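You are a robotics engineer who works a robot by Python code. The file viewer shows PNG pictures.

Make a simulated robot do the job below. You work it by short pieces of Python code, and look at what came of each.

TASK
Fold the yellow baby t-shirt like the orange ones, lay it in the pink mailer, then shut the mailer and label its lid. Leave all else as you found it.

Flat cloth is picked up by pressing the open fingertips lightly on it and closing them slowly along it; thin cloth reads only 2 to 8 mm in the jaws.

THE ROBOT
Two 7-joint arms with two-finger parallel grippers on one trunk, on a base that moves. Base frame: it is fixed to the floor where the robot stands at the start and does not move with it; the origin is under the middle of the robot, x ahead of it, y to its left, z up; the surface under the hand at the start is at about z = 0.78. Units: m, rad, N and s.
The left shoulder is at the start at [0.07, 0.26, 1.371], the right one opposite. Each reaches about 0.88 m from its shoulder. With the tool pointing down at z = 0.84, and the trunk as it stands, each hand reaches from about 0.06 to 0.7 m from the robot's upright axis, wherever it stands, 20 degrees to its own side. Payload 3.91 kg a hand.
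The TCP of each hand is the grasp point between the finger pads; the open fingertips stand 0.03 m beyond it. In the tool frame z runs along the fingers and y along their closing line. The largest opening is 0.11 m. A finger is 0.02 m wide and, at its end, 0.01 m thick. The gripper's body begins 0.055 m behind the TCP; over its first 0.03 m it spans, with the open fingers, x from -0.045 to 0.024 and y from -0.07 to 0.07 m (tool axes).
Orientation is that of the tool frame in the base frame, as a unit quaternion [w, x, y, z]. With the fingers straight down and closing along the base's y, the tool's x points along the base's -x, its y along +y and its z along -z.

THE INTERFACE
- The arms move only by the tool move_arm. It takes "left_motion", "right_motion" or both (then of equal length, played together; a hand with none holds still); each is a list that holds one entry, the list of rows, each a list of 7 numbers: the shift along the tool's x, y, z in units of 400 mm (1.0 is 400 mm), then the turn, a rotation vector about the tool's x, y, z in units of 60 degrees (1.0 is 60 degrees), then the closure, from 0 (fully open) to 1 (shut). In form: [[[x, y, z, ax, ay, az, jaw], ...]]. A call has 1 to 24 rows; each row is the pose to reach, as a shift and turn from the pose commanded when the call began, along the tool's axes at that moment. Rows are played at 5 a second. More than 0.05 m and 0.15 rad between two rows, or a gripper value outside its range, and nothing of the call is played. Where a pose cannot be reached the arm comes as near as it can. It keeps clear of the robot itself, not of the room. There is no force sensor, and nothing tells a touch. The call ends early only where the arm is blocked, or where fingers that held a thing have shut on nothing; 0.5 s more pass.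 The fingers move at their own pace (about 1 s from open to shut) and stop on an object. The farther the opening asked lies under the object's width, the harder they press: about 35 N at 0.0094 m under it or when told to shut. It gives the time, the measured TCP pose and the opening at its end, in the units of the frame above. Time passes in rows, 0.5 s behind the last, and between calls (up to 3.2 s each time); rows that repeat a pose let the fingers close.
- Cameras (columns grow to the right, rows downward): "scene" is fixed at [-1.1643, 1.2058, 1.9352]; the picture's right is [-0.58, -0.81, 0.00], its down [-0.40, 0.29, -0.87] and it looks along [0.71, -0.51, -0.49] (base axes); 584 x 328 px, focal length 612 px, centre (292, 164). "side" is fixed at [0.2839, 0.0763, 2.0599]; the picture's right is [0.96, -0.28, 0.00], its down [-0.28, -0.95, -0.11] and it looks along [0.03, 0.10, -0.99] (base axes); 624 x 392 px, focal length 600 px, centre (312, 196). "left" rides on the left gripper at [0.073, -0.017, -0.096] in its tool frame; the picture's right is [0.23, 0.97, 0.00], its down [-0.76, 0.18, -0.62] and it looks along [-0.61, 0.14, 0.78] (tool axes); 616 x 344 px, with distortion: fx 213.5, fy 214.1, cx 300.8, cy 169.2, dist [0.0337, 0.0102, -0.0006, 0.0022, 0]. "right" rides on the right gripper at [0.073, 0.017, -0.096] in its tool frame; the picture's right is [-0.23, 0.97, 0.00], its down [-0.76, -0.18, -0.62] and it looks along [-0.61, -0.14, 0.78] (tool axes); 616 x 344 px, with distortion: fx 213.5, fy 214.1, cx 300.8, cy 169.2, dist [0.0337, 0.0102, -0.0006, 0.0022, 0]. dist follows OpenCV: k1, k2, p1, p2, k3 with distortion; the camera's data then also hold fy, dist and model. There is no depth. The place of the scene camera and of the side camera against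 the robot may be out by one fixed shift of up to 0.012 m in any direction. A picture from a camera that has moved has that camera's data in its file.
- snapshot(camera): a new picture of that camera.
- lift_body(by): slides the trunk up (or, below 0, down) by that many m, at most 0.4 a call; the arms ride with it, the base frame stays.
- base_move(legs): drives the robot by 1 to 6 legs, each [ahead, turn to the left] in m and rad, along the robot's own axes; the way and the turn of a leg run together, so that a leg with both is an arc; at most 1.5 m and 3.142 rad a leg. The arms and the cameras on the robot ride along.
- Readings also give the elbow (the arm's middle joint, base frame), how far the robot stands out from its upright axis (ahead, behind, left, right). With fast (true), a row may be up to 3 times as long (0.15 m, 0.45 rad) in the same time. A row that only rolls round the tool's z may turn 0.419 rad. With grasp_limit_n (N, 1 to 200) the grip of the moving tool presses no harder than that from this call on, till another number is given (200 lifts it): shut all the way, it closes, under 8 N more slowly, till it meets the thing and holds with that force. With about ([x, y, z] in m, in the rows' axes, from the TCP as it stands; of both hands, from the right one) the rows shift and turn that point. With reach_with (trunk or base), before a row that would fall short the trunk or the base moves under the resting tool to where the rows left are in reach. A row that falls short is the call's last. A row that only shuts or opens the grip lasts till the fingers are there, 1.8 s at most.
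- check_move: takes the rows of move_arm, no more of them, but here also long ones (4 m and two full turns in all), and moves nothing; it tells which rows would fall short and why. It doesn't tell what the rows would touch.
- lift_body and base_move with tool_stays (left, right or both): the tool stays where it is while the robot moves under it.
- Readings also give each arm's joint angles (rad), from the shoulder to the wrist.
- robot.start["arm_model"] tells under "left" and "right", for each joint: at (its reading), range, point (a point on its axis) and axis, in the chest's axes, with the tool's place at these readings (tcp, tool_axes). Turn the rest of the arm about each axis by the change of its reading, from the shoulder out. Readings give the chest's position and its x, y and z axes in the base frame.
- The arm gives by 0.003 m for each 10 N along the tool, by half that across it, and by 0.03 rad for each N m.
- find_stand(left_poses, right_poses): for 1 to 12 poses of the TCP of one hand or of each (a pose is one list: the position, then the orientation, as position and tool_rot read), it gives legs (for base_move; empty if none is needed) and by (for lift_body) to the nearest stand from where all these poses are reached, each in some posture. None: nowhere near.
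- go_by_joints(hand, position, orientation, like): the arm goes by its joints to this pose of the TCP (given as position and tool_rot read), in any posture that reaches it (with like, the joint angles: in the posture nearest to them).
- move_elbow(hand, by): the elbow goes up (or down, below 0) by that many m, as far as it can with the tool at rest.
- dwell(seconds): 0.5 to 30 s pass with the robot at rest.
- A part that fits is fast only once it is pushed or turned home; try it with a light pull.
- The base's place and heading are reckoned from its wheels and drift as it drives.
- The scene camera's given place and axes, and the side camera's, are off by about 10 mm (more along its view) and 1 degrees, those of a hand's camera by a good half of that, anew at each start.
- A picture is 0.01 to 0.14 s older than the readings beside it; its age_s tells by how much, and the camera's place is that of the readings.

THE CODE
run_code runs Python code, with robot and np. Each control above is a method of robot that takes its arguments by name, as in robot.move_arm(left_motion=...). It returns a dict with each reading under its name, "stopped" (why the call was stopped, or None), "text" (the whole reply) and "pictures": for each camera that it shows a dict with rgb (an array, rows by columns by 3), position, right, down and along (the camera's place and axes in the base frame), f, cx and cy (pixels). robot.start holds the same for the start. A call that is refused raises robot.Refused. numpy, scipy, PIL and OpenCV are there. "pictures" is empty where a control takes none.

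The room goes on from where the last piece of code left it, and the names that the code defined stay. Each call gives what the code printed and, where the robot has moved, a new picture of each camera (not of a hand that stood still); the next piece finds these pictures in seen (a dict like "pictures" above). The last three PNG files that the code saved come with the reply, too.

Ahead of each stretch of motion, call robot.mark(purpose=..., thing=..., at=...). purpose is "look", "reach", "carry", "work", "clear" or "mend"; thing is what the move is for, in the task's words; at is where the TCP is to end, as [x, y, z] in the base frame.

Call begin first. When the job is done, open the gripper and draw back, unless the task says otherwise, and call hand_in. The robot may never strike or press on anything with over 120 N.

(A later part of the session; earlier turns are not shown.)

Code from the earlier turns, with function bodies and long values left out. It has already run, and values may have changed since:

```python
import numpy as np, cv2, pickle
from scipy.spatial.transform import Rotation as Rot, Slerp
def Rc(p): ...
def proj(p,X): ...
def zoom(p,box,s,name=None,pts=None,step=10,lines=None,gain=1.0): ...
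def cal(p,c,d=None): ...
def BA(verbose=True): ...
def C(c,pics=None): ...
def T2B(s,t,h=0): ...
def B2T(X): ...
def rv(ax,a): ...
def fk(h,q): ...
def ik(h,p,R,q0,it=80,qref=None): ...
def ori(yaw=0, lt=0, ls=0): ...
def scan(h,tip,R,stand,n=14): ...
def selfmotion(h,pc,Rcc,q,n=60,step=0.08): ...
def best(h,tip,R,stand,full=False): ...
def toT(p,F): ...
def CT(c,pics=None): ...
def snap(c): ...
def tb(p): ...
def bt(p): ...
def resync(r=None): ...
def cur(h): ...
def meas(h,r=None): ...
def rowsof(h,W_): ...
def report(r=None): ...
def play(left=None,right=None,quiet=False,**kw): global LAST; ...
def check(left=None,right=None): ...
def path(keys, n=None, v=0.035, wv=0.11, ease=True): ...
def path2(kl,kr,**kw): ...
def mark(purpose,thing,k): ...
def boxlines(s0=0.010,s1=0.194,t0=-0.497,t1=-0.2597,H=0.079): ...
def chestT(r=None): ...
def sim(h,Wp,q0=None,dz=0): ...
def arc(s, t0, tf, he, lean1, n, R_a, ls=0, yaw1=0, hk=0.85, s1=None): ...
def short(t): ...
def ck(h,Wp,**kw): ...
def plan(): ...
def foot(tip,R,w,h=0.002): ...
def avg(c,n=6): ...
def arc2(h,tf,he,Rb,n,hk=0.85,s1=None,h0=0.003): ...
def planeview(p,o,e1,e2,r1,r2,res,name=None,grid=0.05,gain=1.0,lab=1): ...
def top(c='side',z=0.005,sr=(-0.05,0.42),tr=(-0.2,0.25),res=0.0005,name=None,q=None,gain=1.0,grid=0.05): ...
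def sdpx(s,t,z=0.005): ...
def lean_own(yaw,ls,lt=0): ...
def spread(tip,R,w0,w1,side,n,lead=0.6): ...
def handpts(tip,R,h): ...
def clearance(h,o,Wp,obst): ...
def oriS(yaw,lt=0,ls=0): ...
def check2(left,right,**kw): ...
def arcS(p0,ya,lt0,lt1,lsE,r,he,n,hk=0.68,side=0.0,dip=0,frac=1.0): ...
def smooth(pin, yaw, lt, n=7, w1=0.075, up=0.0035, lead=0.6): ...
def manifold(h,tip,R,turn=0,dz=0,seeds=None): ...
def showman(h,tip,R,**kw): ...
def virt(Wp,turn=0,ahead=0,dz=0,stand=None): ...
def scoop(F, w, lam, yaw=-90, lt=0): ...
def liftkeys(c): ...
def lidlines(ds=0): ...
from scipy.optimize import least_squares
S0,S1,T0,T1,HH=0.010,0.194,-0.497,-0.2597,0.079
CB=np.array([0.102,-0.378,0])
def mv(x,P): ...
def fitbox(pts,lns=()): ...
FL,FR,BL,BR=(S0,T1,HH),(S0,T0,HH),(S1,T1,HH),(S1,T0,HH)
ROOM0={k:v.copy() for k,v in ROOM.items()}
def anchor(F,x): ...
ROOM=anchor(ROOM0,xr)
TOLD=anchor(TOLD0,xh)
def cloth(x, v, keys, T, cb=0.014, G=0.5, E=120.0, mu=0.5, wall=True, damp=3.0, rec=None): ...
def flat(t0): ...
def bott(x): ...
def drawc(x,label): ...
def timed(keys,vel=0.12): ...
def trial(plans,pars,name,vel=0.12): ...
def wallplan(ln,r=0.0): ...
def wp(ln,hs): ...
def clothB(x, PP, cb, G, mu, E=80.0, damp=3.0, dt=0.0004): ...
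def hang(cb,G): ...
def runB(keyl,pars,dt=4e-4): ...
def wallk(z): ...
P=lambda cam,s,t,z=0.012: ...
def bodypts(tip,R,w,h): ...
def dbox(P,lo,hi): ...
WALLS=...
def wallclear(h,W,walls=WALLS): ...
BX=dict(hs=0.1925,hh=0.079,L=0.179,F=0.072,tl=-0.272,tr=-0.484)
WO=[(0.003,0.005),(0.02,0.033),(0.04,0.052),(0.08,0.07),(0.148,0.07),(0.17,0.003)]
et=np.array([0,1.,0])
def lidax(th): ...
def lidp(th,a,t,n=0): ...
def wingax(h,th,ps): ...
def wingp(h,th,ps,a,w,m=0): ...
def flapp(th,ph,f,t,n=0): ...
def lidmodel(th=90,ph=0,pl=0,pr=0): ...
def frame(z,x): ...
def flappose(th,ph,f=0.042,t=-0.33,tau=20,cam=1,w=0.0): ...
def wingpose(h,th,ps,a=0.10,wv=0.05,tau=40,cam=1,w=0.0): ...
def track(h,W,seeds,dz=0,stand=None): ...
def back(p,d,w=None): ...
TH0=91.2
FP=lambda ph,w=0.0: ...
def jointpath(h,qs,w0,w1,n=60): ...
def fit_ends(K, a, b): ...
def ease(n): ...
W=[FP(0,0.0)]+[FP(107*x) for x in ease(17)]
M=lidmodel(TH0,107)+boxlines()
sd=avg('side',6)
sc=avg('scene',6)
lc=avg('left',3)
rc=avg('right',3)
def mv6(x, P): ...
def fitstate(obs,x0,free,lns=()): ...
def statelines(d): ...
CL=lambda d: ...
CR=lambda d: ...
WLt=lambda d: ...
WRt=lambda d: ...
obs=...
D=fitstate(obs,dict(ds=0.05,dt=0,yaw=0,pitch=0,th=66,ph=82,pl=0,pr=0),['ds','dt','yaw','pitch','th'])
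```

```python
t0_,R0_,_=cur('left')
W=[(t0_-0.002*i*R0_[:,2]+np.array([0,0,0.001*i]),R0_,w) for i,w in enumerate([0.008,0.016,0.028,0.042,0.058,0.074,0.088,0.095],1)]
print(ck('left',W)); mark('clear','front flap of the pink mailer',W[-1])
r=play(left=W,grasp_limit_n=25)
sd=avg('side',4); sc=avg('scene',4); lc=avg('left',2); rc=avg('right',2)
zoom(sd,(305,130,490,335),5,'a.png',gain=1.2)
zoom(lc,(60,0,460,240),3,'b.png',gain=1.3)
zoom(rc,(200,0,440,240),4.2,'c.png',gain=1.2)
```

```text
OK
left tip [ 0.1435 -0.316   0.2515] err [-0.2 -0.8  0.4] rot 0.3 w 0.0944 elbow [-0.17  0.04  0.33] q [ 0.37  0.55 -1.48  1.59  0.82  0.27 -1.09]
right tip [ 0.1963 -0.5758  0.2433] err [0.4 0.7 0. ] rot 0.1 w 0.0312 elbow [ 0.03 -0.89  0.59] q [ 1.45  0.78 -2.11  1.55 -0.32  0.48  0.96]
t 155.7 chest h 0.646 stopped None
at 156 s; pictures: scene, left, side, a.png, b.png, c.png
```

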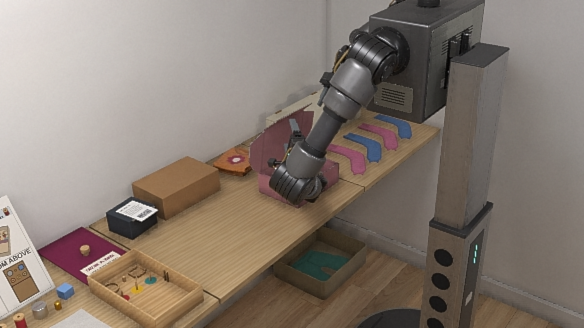

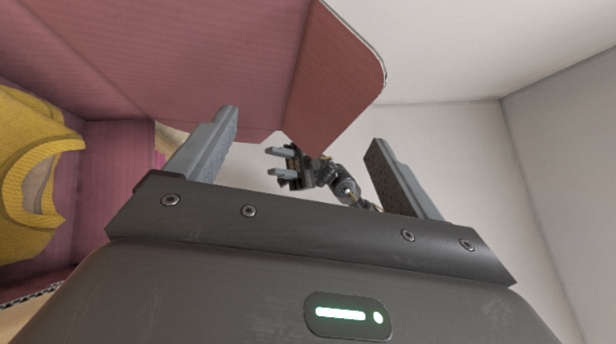

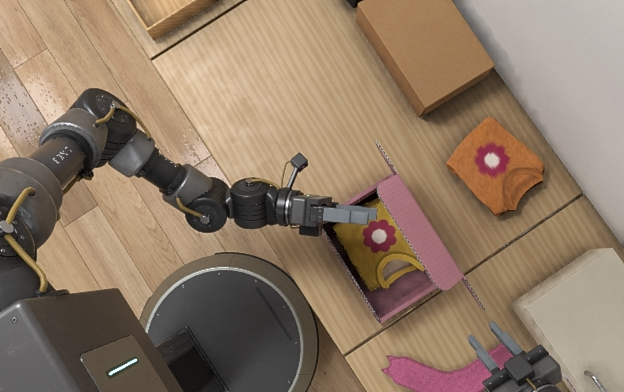

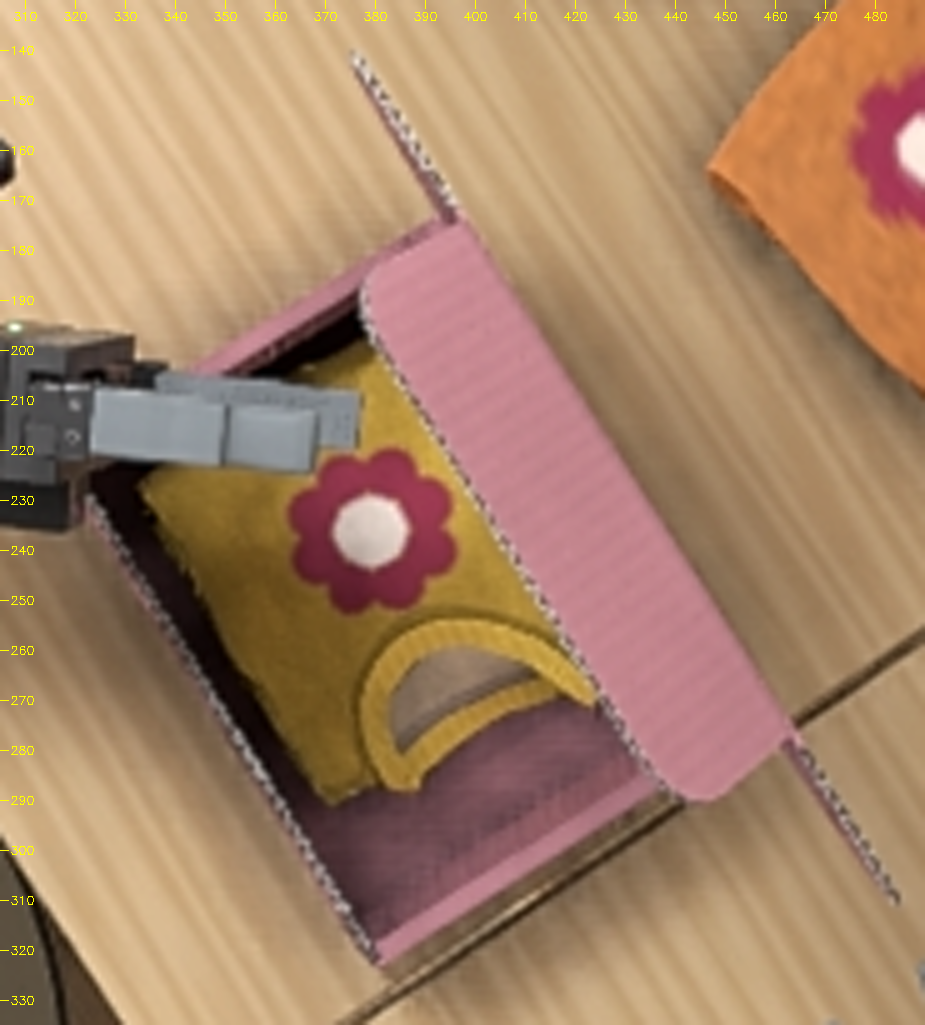

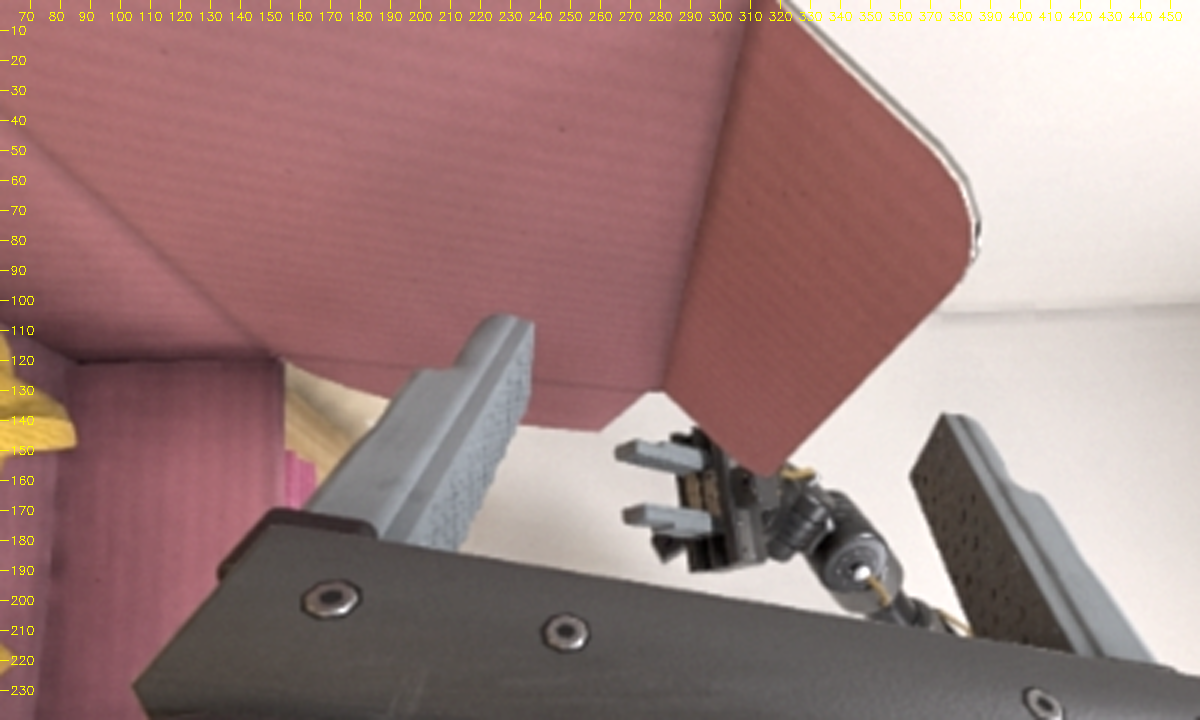

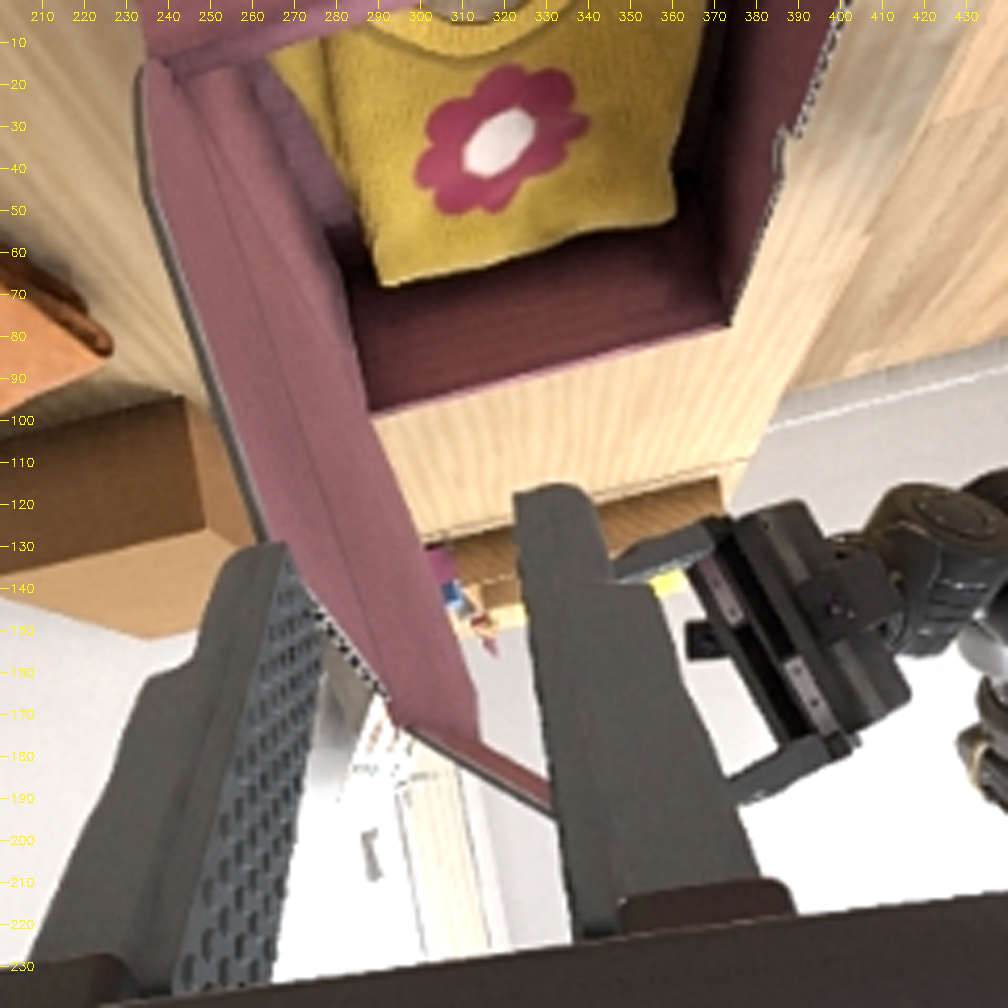

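```python
FT=lambda t:(lambda d:flapp(d['th'],d['ph'],BX['F'],t))
obs=[(sd,FR,(380.7,323.3)),(sd,CL,(397.5,173.5)),(sd,CR,(463,277)),(sd,WLt,(375.5,140.5)),(sd,WRt,(485,310.5)),
(rc,FL,(374,77.3)),(rc,BR,(235,13.5)),(rc,CR,(294,171.5)),(lc,CR,(281.5,130.5)),(lc,WRt,(260,143.5)),(lc,BR,(155,119))]
lns=[(sd,FT(-0.29),FT(-0.47),(385,208)),(sd,FT(-0.29),FT(-0.47),(430,277.5)),(lc,FT(-0.29),FT(-0.47),(350,126.5)),(sd,FL,FR,(323,230)),(sd,FL,BL,(360,192.5))]
D=fitstate(obs,dict(ds=0.05,dt=0,yaw=0,pitch=0,th=82,ph=40,pl=0,pr=0),['ds','dt','yaw','th','ph'],lns)
zoom(sd,(305,130,490,335),5,'a.png',gain=1.2,lines=statelines(D)); zoom(lc,(60,0,460,240),3,'b.png',gain=1.3,lines=statelines(D)); zoom(rc,(200,0,440,240),4.2,'c.png',gain=1.2,lines=statelines(D))
```

```text
{'ds': 0.0543, 'dt': -0.0004, 'yaw': 0.5635, 'pitch': 0.0, 'th': 80.6163, 'ph': 39.5655, 'pl': 0.0, 'pr': 0.0}
[-1.   0.2 -1.4 -1.   0.6  1.6 -0.8 -0.8 -0.4  1.7 -0.2 -0.8 -0.5 -1.2  0.8  0.4 -3.  -0.9 -1.9 -0.4 -4.4 -0.6  0.5 -0.5 -1.3 -0.8 -0.3]
at 156 s; pictures: a.png, b.png, c.png
```

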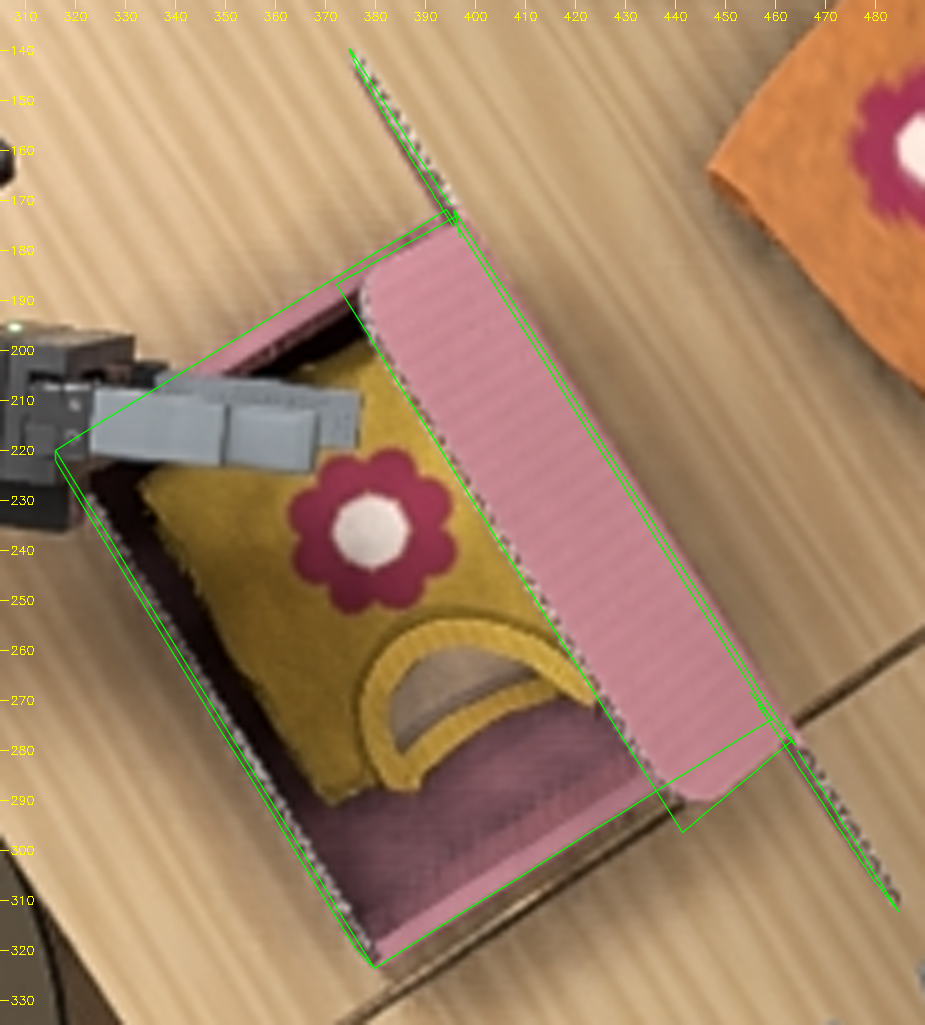

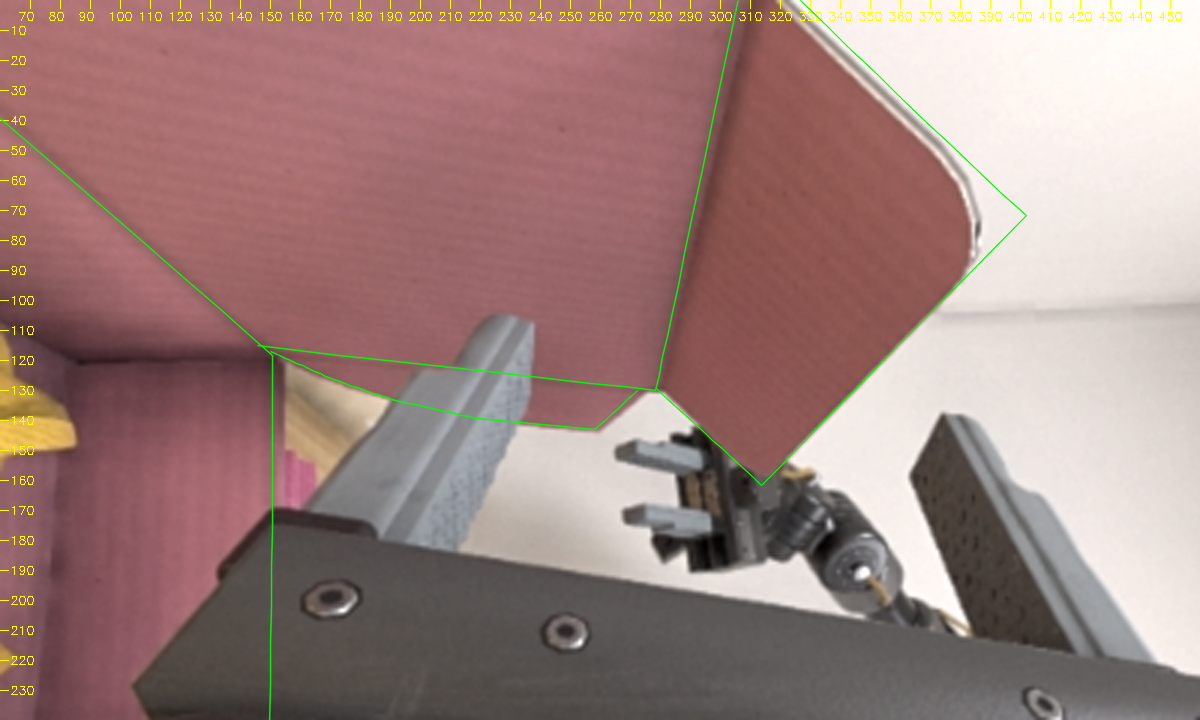

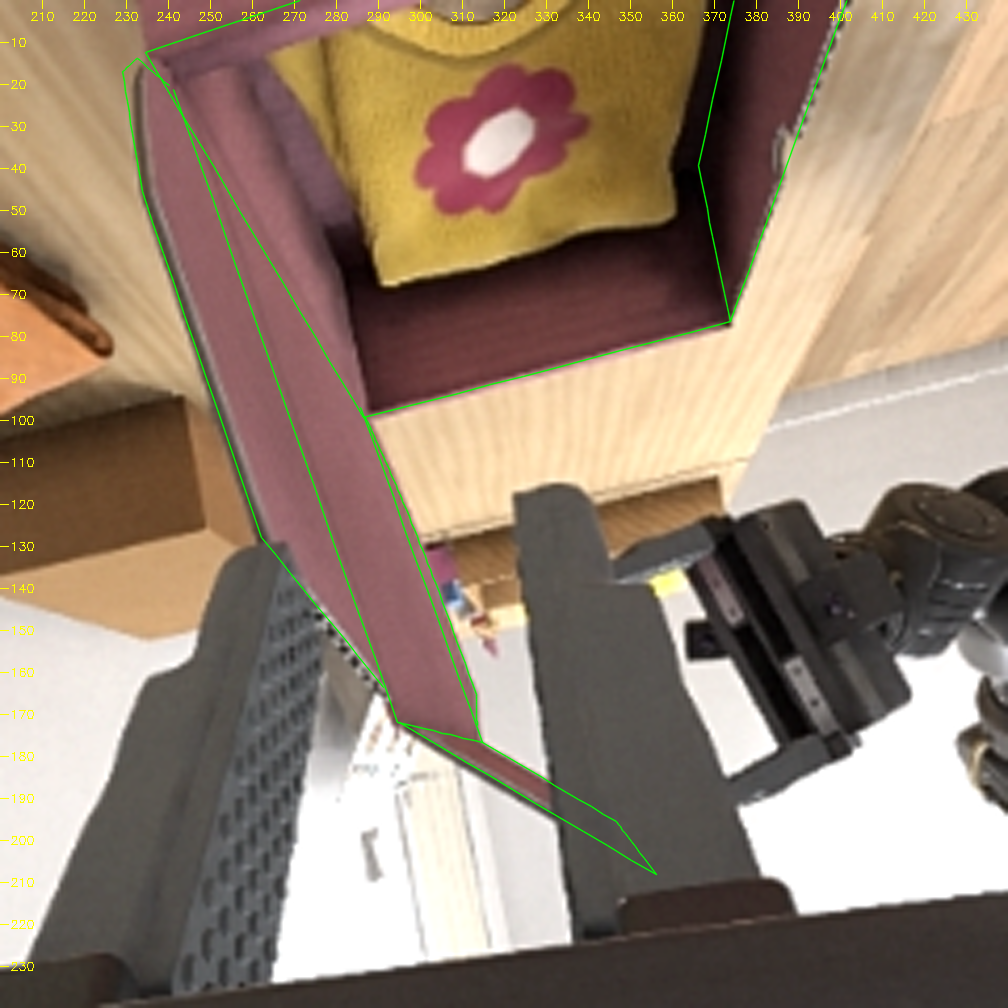

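```python
from scipy.spatial import cKDTree
HOME=np.zeros(3)   # where the mailer's centre first stood, in the present frame
def reanchor(x_room,x_told=None):
    global ROOM,TOLD
    x_told=x_room if x_told is None else x_told
    ROOM=anchor(ROOM,x_room); TOLD=anchor(TOLD,x_told)
def home():
    p=ROOM0['o']+ROOM0['R']@CB; return ROOM['R'].T@(p-ROOM['o'])-CB, np.degrees(np.arctan2((ROOM['R'].T@ROOM0['R'])[1,0],(ROOM['R'].T@ROOM0['R'])[0,0]))
reanchor([D['ds'],D['dt'],np.radians(D['yaw'])]); print(home()); report()
from PIL import ImageDraw
def inpoly(P,poly): return np.array([cv2.pointPolygonTest(np.array(poly,np.float32)*1000,(float(a*1000),float(b*1000)),False)>=0 for a,b in P])
_g=np.array([(a,w) for a in np.arange(0,0.171,0.003) for w in np.arange(0.001,0.0705,0.003)]); _WG=_g[inpoly(_g,WO+[(0.17,0),(0.003,0)])]
def panels(th,ph,pl,pr,off=(0,0,0)):
    A,N=lidax(th); o={}
    aa,tt=np.meshgrid(np.arange(0,0.1791,0.0035),np.arange(-0.484,-0.2719,0.004)); o['lid']=np.array([BX['hs'],0,BX['hh']])+aa.reshape(-1,1)*A+tt.reshape(-1,1)*et
    ff,tt=np.meshgrid(np.arange(0,0.0721,0.003),np.arange(-0.482,-0.2739,0.004)); o['flap']=lidp(th,BX['L'],0)+ff.reshape(-1,1)*lidax(th-ph)[0]+tt.reshape(-1,1)*et
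    for h,p in(('left',pl),('right',pr)):
        A,Wv,M=wingax(h,th,p); o['w'+h[0]]=wingp(h,th,p,0,0)+_WG[:,:1]*A+_WG[:,1:]*Wv
    return {k:v+off for k,v in o.items()}
BASEW={k:WALLS[k] for k in('front','right','left')}; BASEW['back']=((0.191,-0.497,0),(0.194,-0.26,0.079)); BASEW['table']=((-0.09,-2,-0.05),(1,2,0))
def densepts(tip,R,w,h):
    sg=-1 if h=='left' else 1; g=lambda a,b,n:np.linspace(a,b,n)
    L=[(x,y,z) for x in g(-.024,.024,5) for y in g(-.066,.066,12) for z in(-.055,-.07,-.085)]+[(x,y,z) for x in(-.045,-.035) for y in g(-.025,.025,5) for z in g(-.06,-.11,5)]
    L+=[(.08+a,sg*.017+b,-.105+c) for a in(-.02,0,.02) for b in(-.02,0,.02) for c in(-.02,0,.02)]+[(x,sg*.012,-.11) for x in g(.03,.06,4)]
    L+=[(x,s_*(w/2+o),z) for x in(-.01,0,.01) for s_ in(-1,1) for z in g(-.055,.002,12) for o in(0,.0138)]+[(x,s_*(w/2+o),z) for x in(-.01,0,.01) for s_ in(-1,1) for z in g(.006,.03,5) for o in(0,.0095)]
    L+=[(0.042*np.cos(a),0.042*np.sin(a),z) for a in g(0,6.0,12) for z in(-.12,-.15,-.18,-.21)]
    return np.array(tip)-0.03*R[:,2]+np.array(L)@R.T
def gaps(h,W,states,offs=None):
    out={}
    if not isinstance(states,list): states=[states]*len(W)
    cache={}
    for i,((t,R,w),st_) in enumerate(zip(W,states)):
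        P=densepts(t,R,w,h)-(0 if offs is None else np.array(offs[i]))
        if st_ not in cache: cache[st_]={k:cKDTree(v) for k,v in panels(*st_).items()}
        for k,T_ in cache[st_].items(): out[k]=min(out.get(k,9),T_.query(P)[0].min()-0.0015)
        for k,b in BASEW.items(): out[k]=min(out.get(k,9),dbox(P,*b))
    return {k:int(round(v*1000)) for k,v in out.items()}
TH=80.6; PH=39.6; WA,WW,TAU=0.115,0.028,47
WP=lambda h,th,ps,w=0.0:wingpose(h,th,ps,a=WA,wv=WW,tau=TAU,w=w)
gl=WP('left',TH,0,0.03); gr=WP('right',TH,0,0.03); c0=cur('left'); sl=Slerp([0,1],Rot.from_matrix([c0[1],gl[1]])); print(c0[0],back(gl,0.085)[0],cur('right')[0],back(gr,0.085)[0])
kl=[c0,((0.068,-0.25,0.25),sl(0.22).as_matrix(),0.07),((0.10,-0.185,0.255),sl(0.62).as_matrix(),0.04),((0.145,-0.172,0.258),sl(0.92).as_matrix(),0.03),back(gl,0.08),back(gl,0.05)]
kr=[cur('right'),(back(gr,0.088)[0],gr[1],0.03),back(gr,0.05)]
WL=path(kl); WR=[cur('right')]*0+path(kr,n=len(WL))
print(len(WL),check2(WL,WR)); print(gaps('left',WL,(TH,PH,0,0)),gaps('right',WR,(TH,PH,0,0)))
seq=[(TH,p) for p in np.arange(0,91,15)]+[(t,92) for t in (70,60,52,46,42)]
for dsb in(0,-0.05):
    offs=[(dsb*min(1,max(0,i-1)/7),0,0) for i in range(len(seq))]
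    Ws={h:[(WP(h,t,p)[0]+o,WP(h,t,p)[1],0.003) for (t,p),o in zip(seq,offs)] for h in('left','right')}
    idx=np.linspace(1,len(WL)-1,10).round().astype(int)
    print(dsb,check2([WL[i] for i in idx]+Ws['left'],[WR[i] for i in idx]+Ws['right'])[:400])
    print(gaps('left',Ws['left'],[(t,PH,p,p) for t,p in seq],offs))
```

```text
(array([-0.05940343, -0.00269201,  0.        ]), np.float64(1.9075601465053278))
left tip [ 0.0899 -0.3155  0.2515] err [-0.2 -0.8  0.4] rot 0.3 w 0.0944 elbow [-0.22  0.04  0.33] q [ 0.37  0.55 -1.48  1.59  0.82  0.27 -1.09]
right tip [ 0.1401 -0.5758  0.2433] err [0.4 0.7 0. ] rot 0.1 w 0.0312 elbow [-0.03 -0.89  0.59] q [ 1.45  0.78 -2.11  1.55 -0.32  0.48  0.96]
t 155.7 chest h 0.646 stopped None
[ 0.09007487 -0.31464593  0.25109202] [ 0.16424953 -0.18183494  0.24964725] [ 0.13973956 -0.57653558  0.24329385] [ 0.16424953 -0.57416506  0.24964725]
21 every row is in reach
{'lid': 58, 'flap': 27, 'wl': 14, 'wr': 188, 'front': 85, 'right': 210, 'left': 85, 'back': 148, 'table': 163} {'lid': 58, 'flap': 64, 'wl': 270, 'wr': 14, 'front': 198, 'right': 148, 'left': 312, 'back': 154, 'table': 215}
0 every row is in reach
{'lid': 19, 'flap': 27, 'wl': 0, 'wr': 142, 'front': 25, 'right': 149, 'left': 25, 'back': 110, 'table': 22}
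-0.05 every row is in reach
{'lid': 19, 'flap': 27, 'wl': 0, 'wr': 142, 'front': 25, 'right': 149, 'left': 25, 'back': 110, 'table': 22}
at 156 s; pictures: scene, side
```

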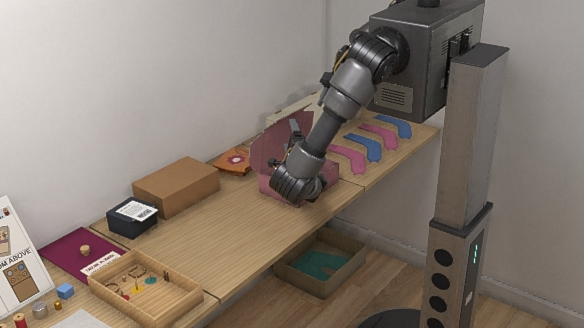

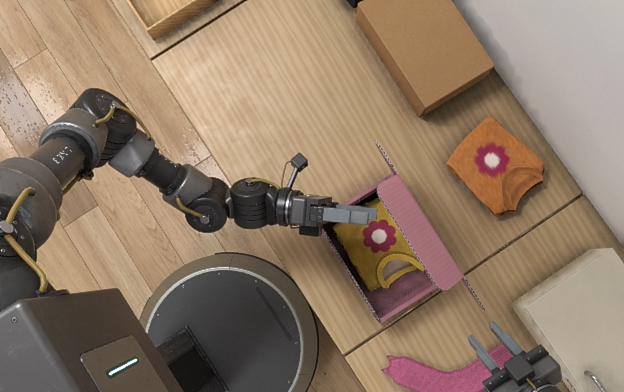

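```python
kl2=kl[:-1]+[back(gl,0.04),gl]; kr2=kr[:-1]+[back(gr,0.04),gr]
WL=path(kl2); WR=path(kr2,n=len(WL)); t1=check2(WL,WR); print(len(WL),t1); gL,gR=gaps('left',WL,(TH,PH,0,0)),gaps('right',WR,(TH,PH,0,0)); print(gL,gR)
if t1.startswith('every') and min(gL.values())>8 and min(gR.values())>8:
    mark('reach','side wings of the pink mailer',WL[-1])
    r=play(left=WL,right=WR)
    lc=snap('left'); rc=snap('right'); sd=snap('side'); M=lidmodel(TH,PH)+boxlines()
    zoom(lc,(150,0,470,220),3.8,'a.png',lines=M,gain=1.1); zoom(rc,(150,0,470,220),3.8,'b.png',lines=M,gain=1.1); zoom(sd,(305,120,510,345),4.5,'c.png',gain=1.2,lines=M)
```

```text
23 every row is in reach
{'lid': 24, 'flap': 27, 'wl': 14, 'wr': 188, 'front': 85, 'right': 210, 'left': 85, 'back': 111, 'table': 162} {'lid': 24, 'flap': 58, 'wl': 233, 'wr': 13, 'front': 173, 'right': 105, 'left': 264, 'back': 110, 'table': 181}
left tip [ 0.1741 -0.2446  0.1927] err [ 0.4 -0.6  0.3] rot 0.3 w 0.0296 elbow [-0.06  0.07  0.49] q [ 1.06  0.61 -1.48  1.27 -0.7   0.32  0.48]
right tip [ 0.174  -0.5124  0.1927] err [ 0.3 -0.4  0.2] rot 0.2 w 0.0312 elbow [-0.01 -0.84  0.55] q [ 1.31  0.62 -2.07  1.42 -0.18  0.33  0.85]
t 161.5 chest h 0.646 stopped None
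at 162 s; pictures: scene, right, left, side, a.png, b.png, c.png
```

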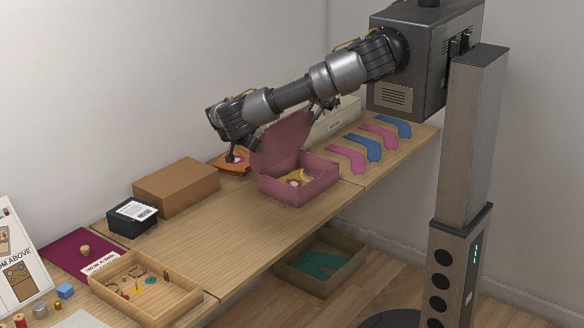

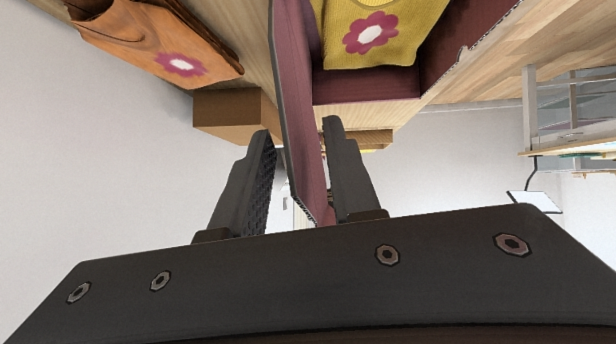

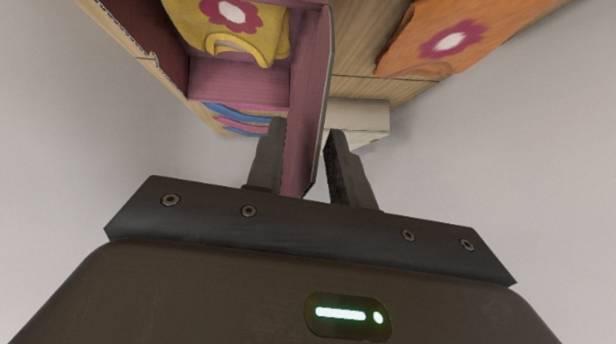

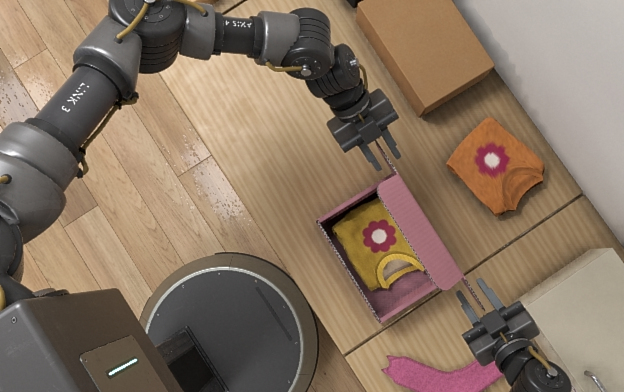

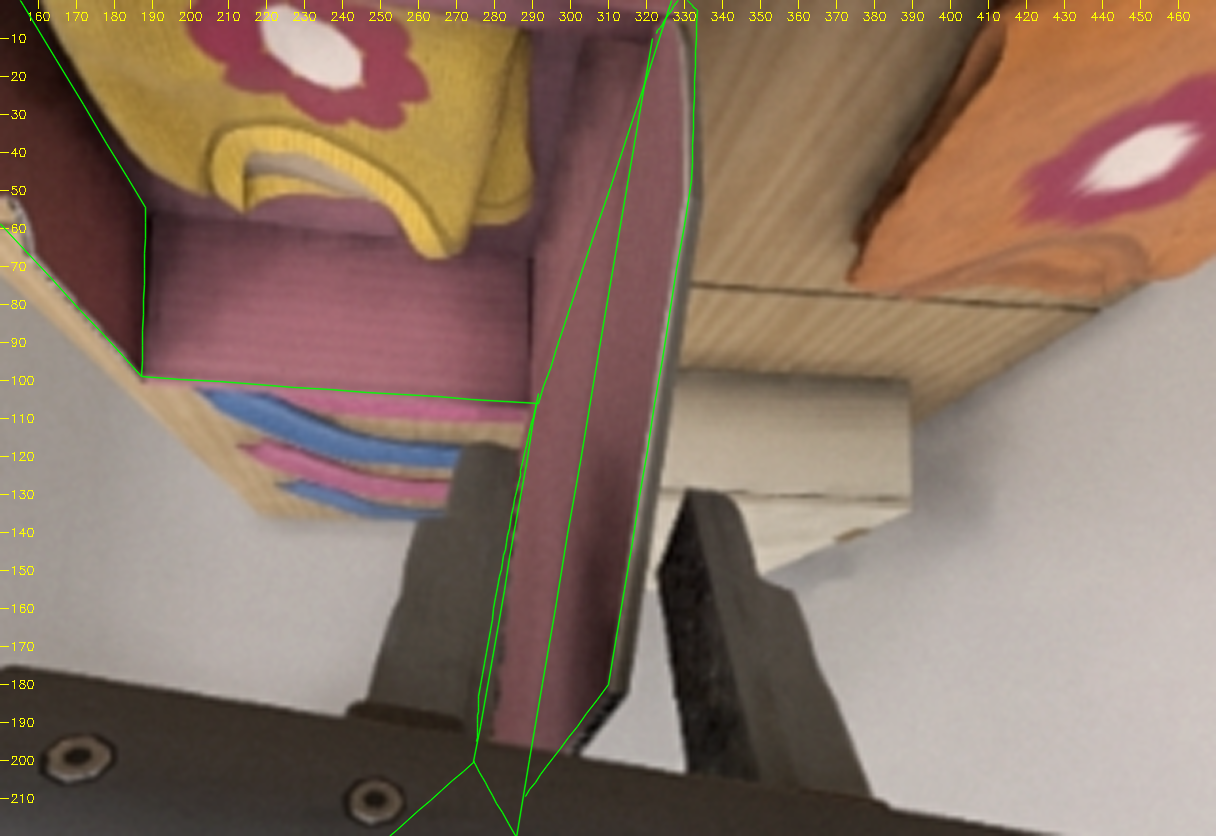

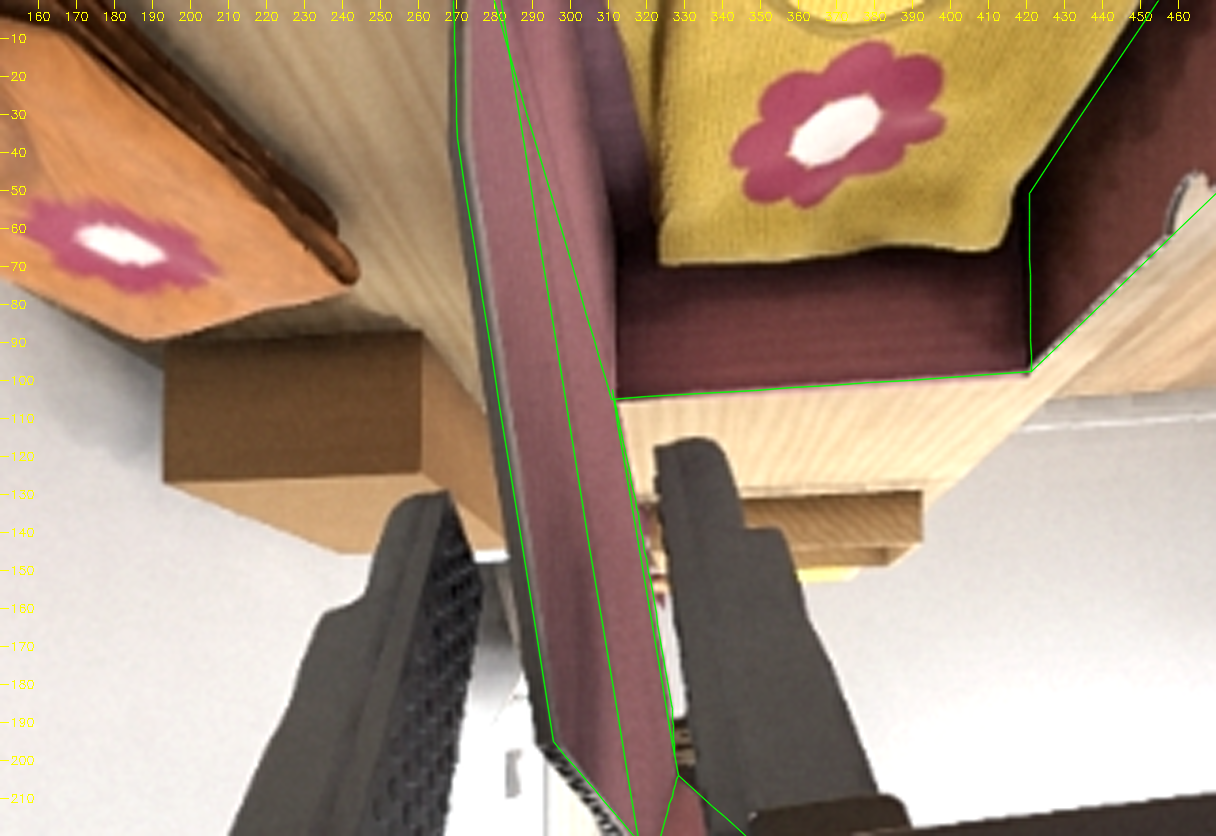

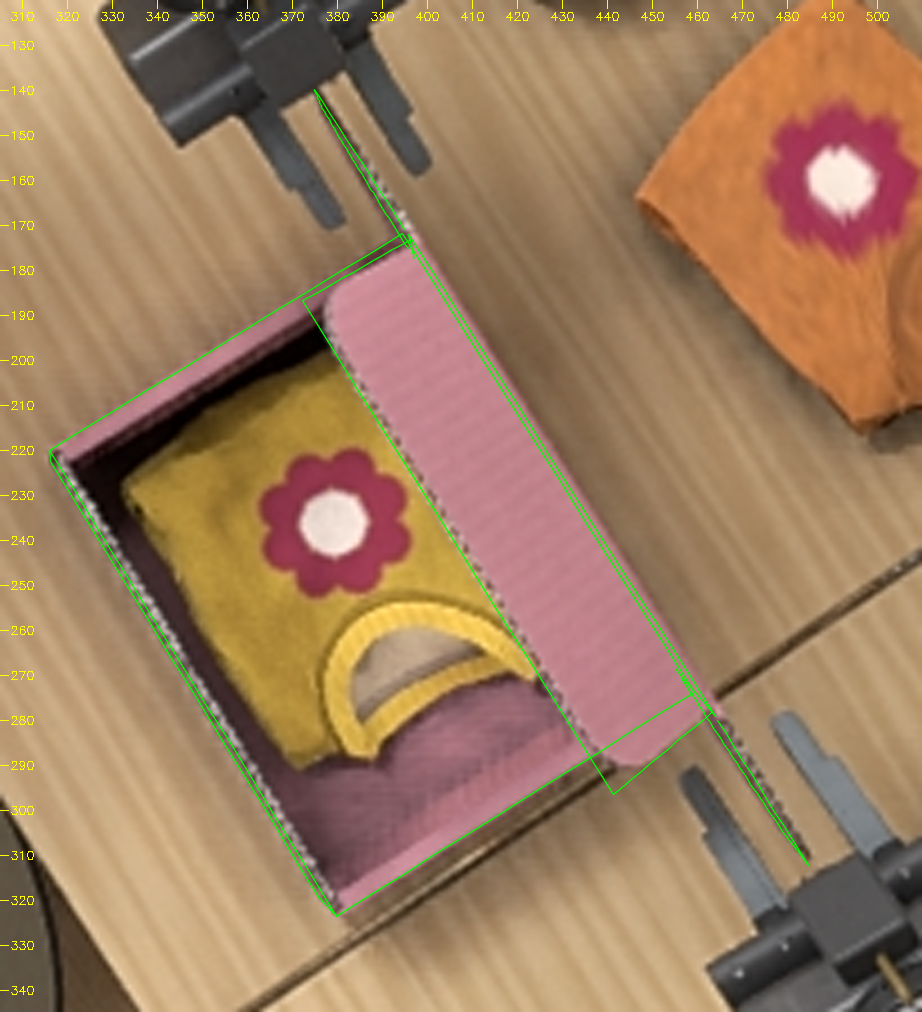

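```python
for dsb in(0,-0.055):
    o_=np.array([dsb,0,0]); sq=[(TH,30),(TH,60),(TH,90),(62,92),(44,90)]
    Ws={h:[(WP(h,t,p)[0]+o_,WP(h,t,p)[1],0.003) for (t,p) in sq] for h in('left','right')}
    for yaw,lt,ls in[(0,25,-40),(-30,35,-35),(-60,35,-35),(-90,35,-30)]:
        Rl=ori(yaw,lt,ls); b=back(Ws['left'][-1],0.07)
        L=Ws['left']+[b,(b[0]+[0,0.05,0.04],Slerp([0,1],Rot.from_matrix([b[1],Rl]))(0.5).as_matrix(),0)]+[(flapp(t,p,0.05,-0.36,-0.008)+o_,Rl,0) for t,p in[(35,25),(35,40),(35,75),(35,108),(26,108),(18,108)]]
        print(dsb,'L',yaw,lt,ls,ck('left',L)[:110])
    for yaw,lt,ls in[(0,-25,-10),(45,-30,-5),(90,-30,0)]:
        Rr=ori(yaw,lt,ls); b=back(Ws['right'][-1],0.07)
        L=Ws['right']+[b,(b[0]+[0,-0.05,0.06],Slerp([0,1],Rot.from_matrix([b[1],Rr]))(0.4).as_matrix(),0),(lidp(44,0.08,-0.47,-0.05)+o_,Slerp([0,1],Rot.from_matrix([b[1],Rr]))(0.85).as_matrix(),0)]+[(lidp(t,0.08,-0.39,-0.005)+o_,Rr,0) for t in(44,30,15,0)]+[(lidp(0,0.16,-0.39,-0.005)+o_,Rr,0)]
        print(dsb,'R',yaw,lt,ls,ck('right',L)[:110])
```

```text
0 L 0 25 -40 OK
0 L -30 35 -35 OK
0 L -60 35 -35 OK
0 L -90 35 -30 OK
0 R 0 -25 -10 OK
0 R 45 -30 -5 OK
0 R 90 -30 0 OK
-0.055 L 0 25 -40 OK
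-0.055 L -30 35 -35 OK
-0.055 L -60 35 -35 OK
-0.055 L -90 35 -30 OK
-0.055 R 0 -25 -10 OK
-0.055 R 45 -30 -5 OK
-0.055 R 90 -30 0 OK
at 162 s; pictures: scene, side
```

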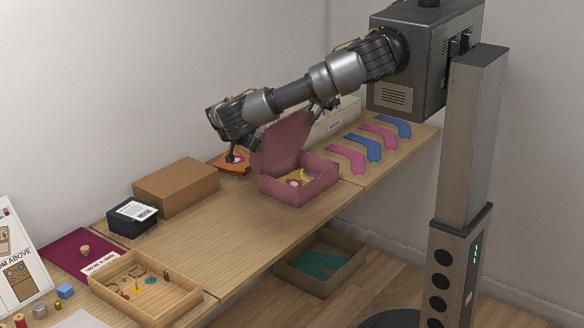

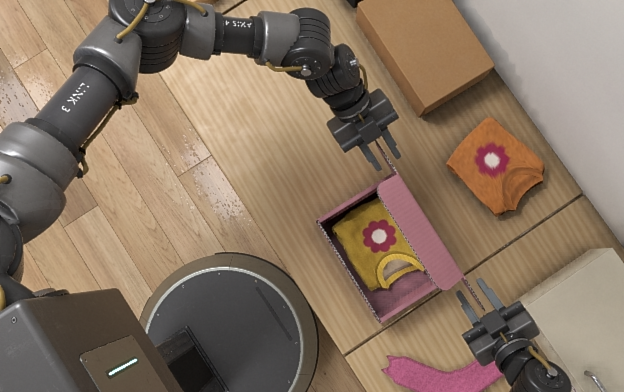

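```python
def WPo(h,th,ps,o,w=0.0): p=WP(h,th,ps,w); return (p[0]+np.array([o,0,0]),p[1],p[2])
xs_=ease(17); sq=[(TH,0,0)]+[(TH+(69-TH)*x**2,93*x,-0.05*x) for x in xs_]
WL=[WPo('left',*a) for a in sq]; WR=[WPo('right',*a) for a in sq]; t1=check2(WL,WR); print(t1)
if t1.startswith('every'):
    mark('work','side wings of the pink mailer',WL[-1])
    r=play(left=WL,right=WR,grasp_limit_n=25)
    lc=avg('left',2); rc=avg('right',2); sd=avg('side',3); M=[np.array(L)+[-0.05,0,0] for L in lidmodel(69,PH,93,93)+boxlines()]
    zoom(lc,(0,0,616,260),2,'a.png',lines=M,gain=1.3); zoom(rc,(0,0,616,260),2,'b.png',lines=M,gain=1.3); zoom(sd,(270,150,480,360),4.5,'c.png',gain=1.2,lines=M)
```

```text
every row is in reach
left tip [ 0.0748 -0.2726  0.1759] err [-0.3  0.9 -0.4] rot 0.3 w 0.0024 elbow [-0.29 -0.07  0.28] q [ 0.11  0.25 -1.24  1.77  1.22 -0.56  0.09]
right tip [ 0.0747 -0.4837  0.1761] err [-0.5 -1.2 -0.3] rot 0.3 w 0.0024 elbow [-0.24 -0.7   0.28] q [ 0.21  0.22 -1.42  1.72  1.45 -0.62  0.09]
t 166.7 chest h 0.646 stopped None
at 167 s; pictures: scene, right, left, side, a.png, b.png, c.png
```

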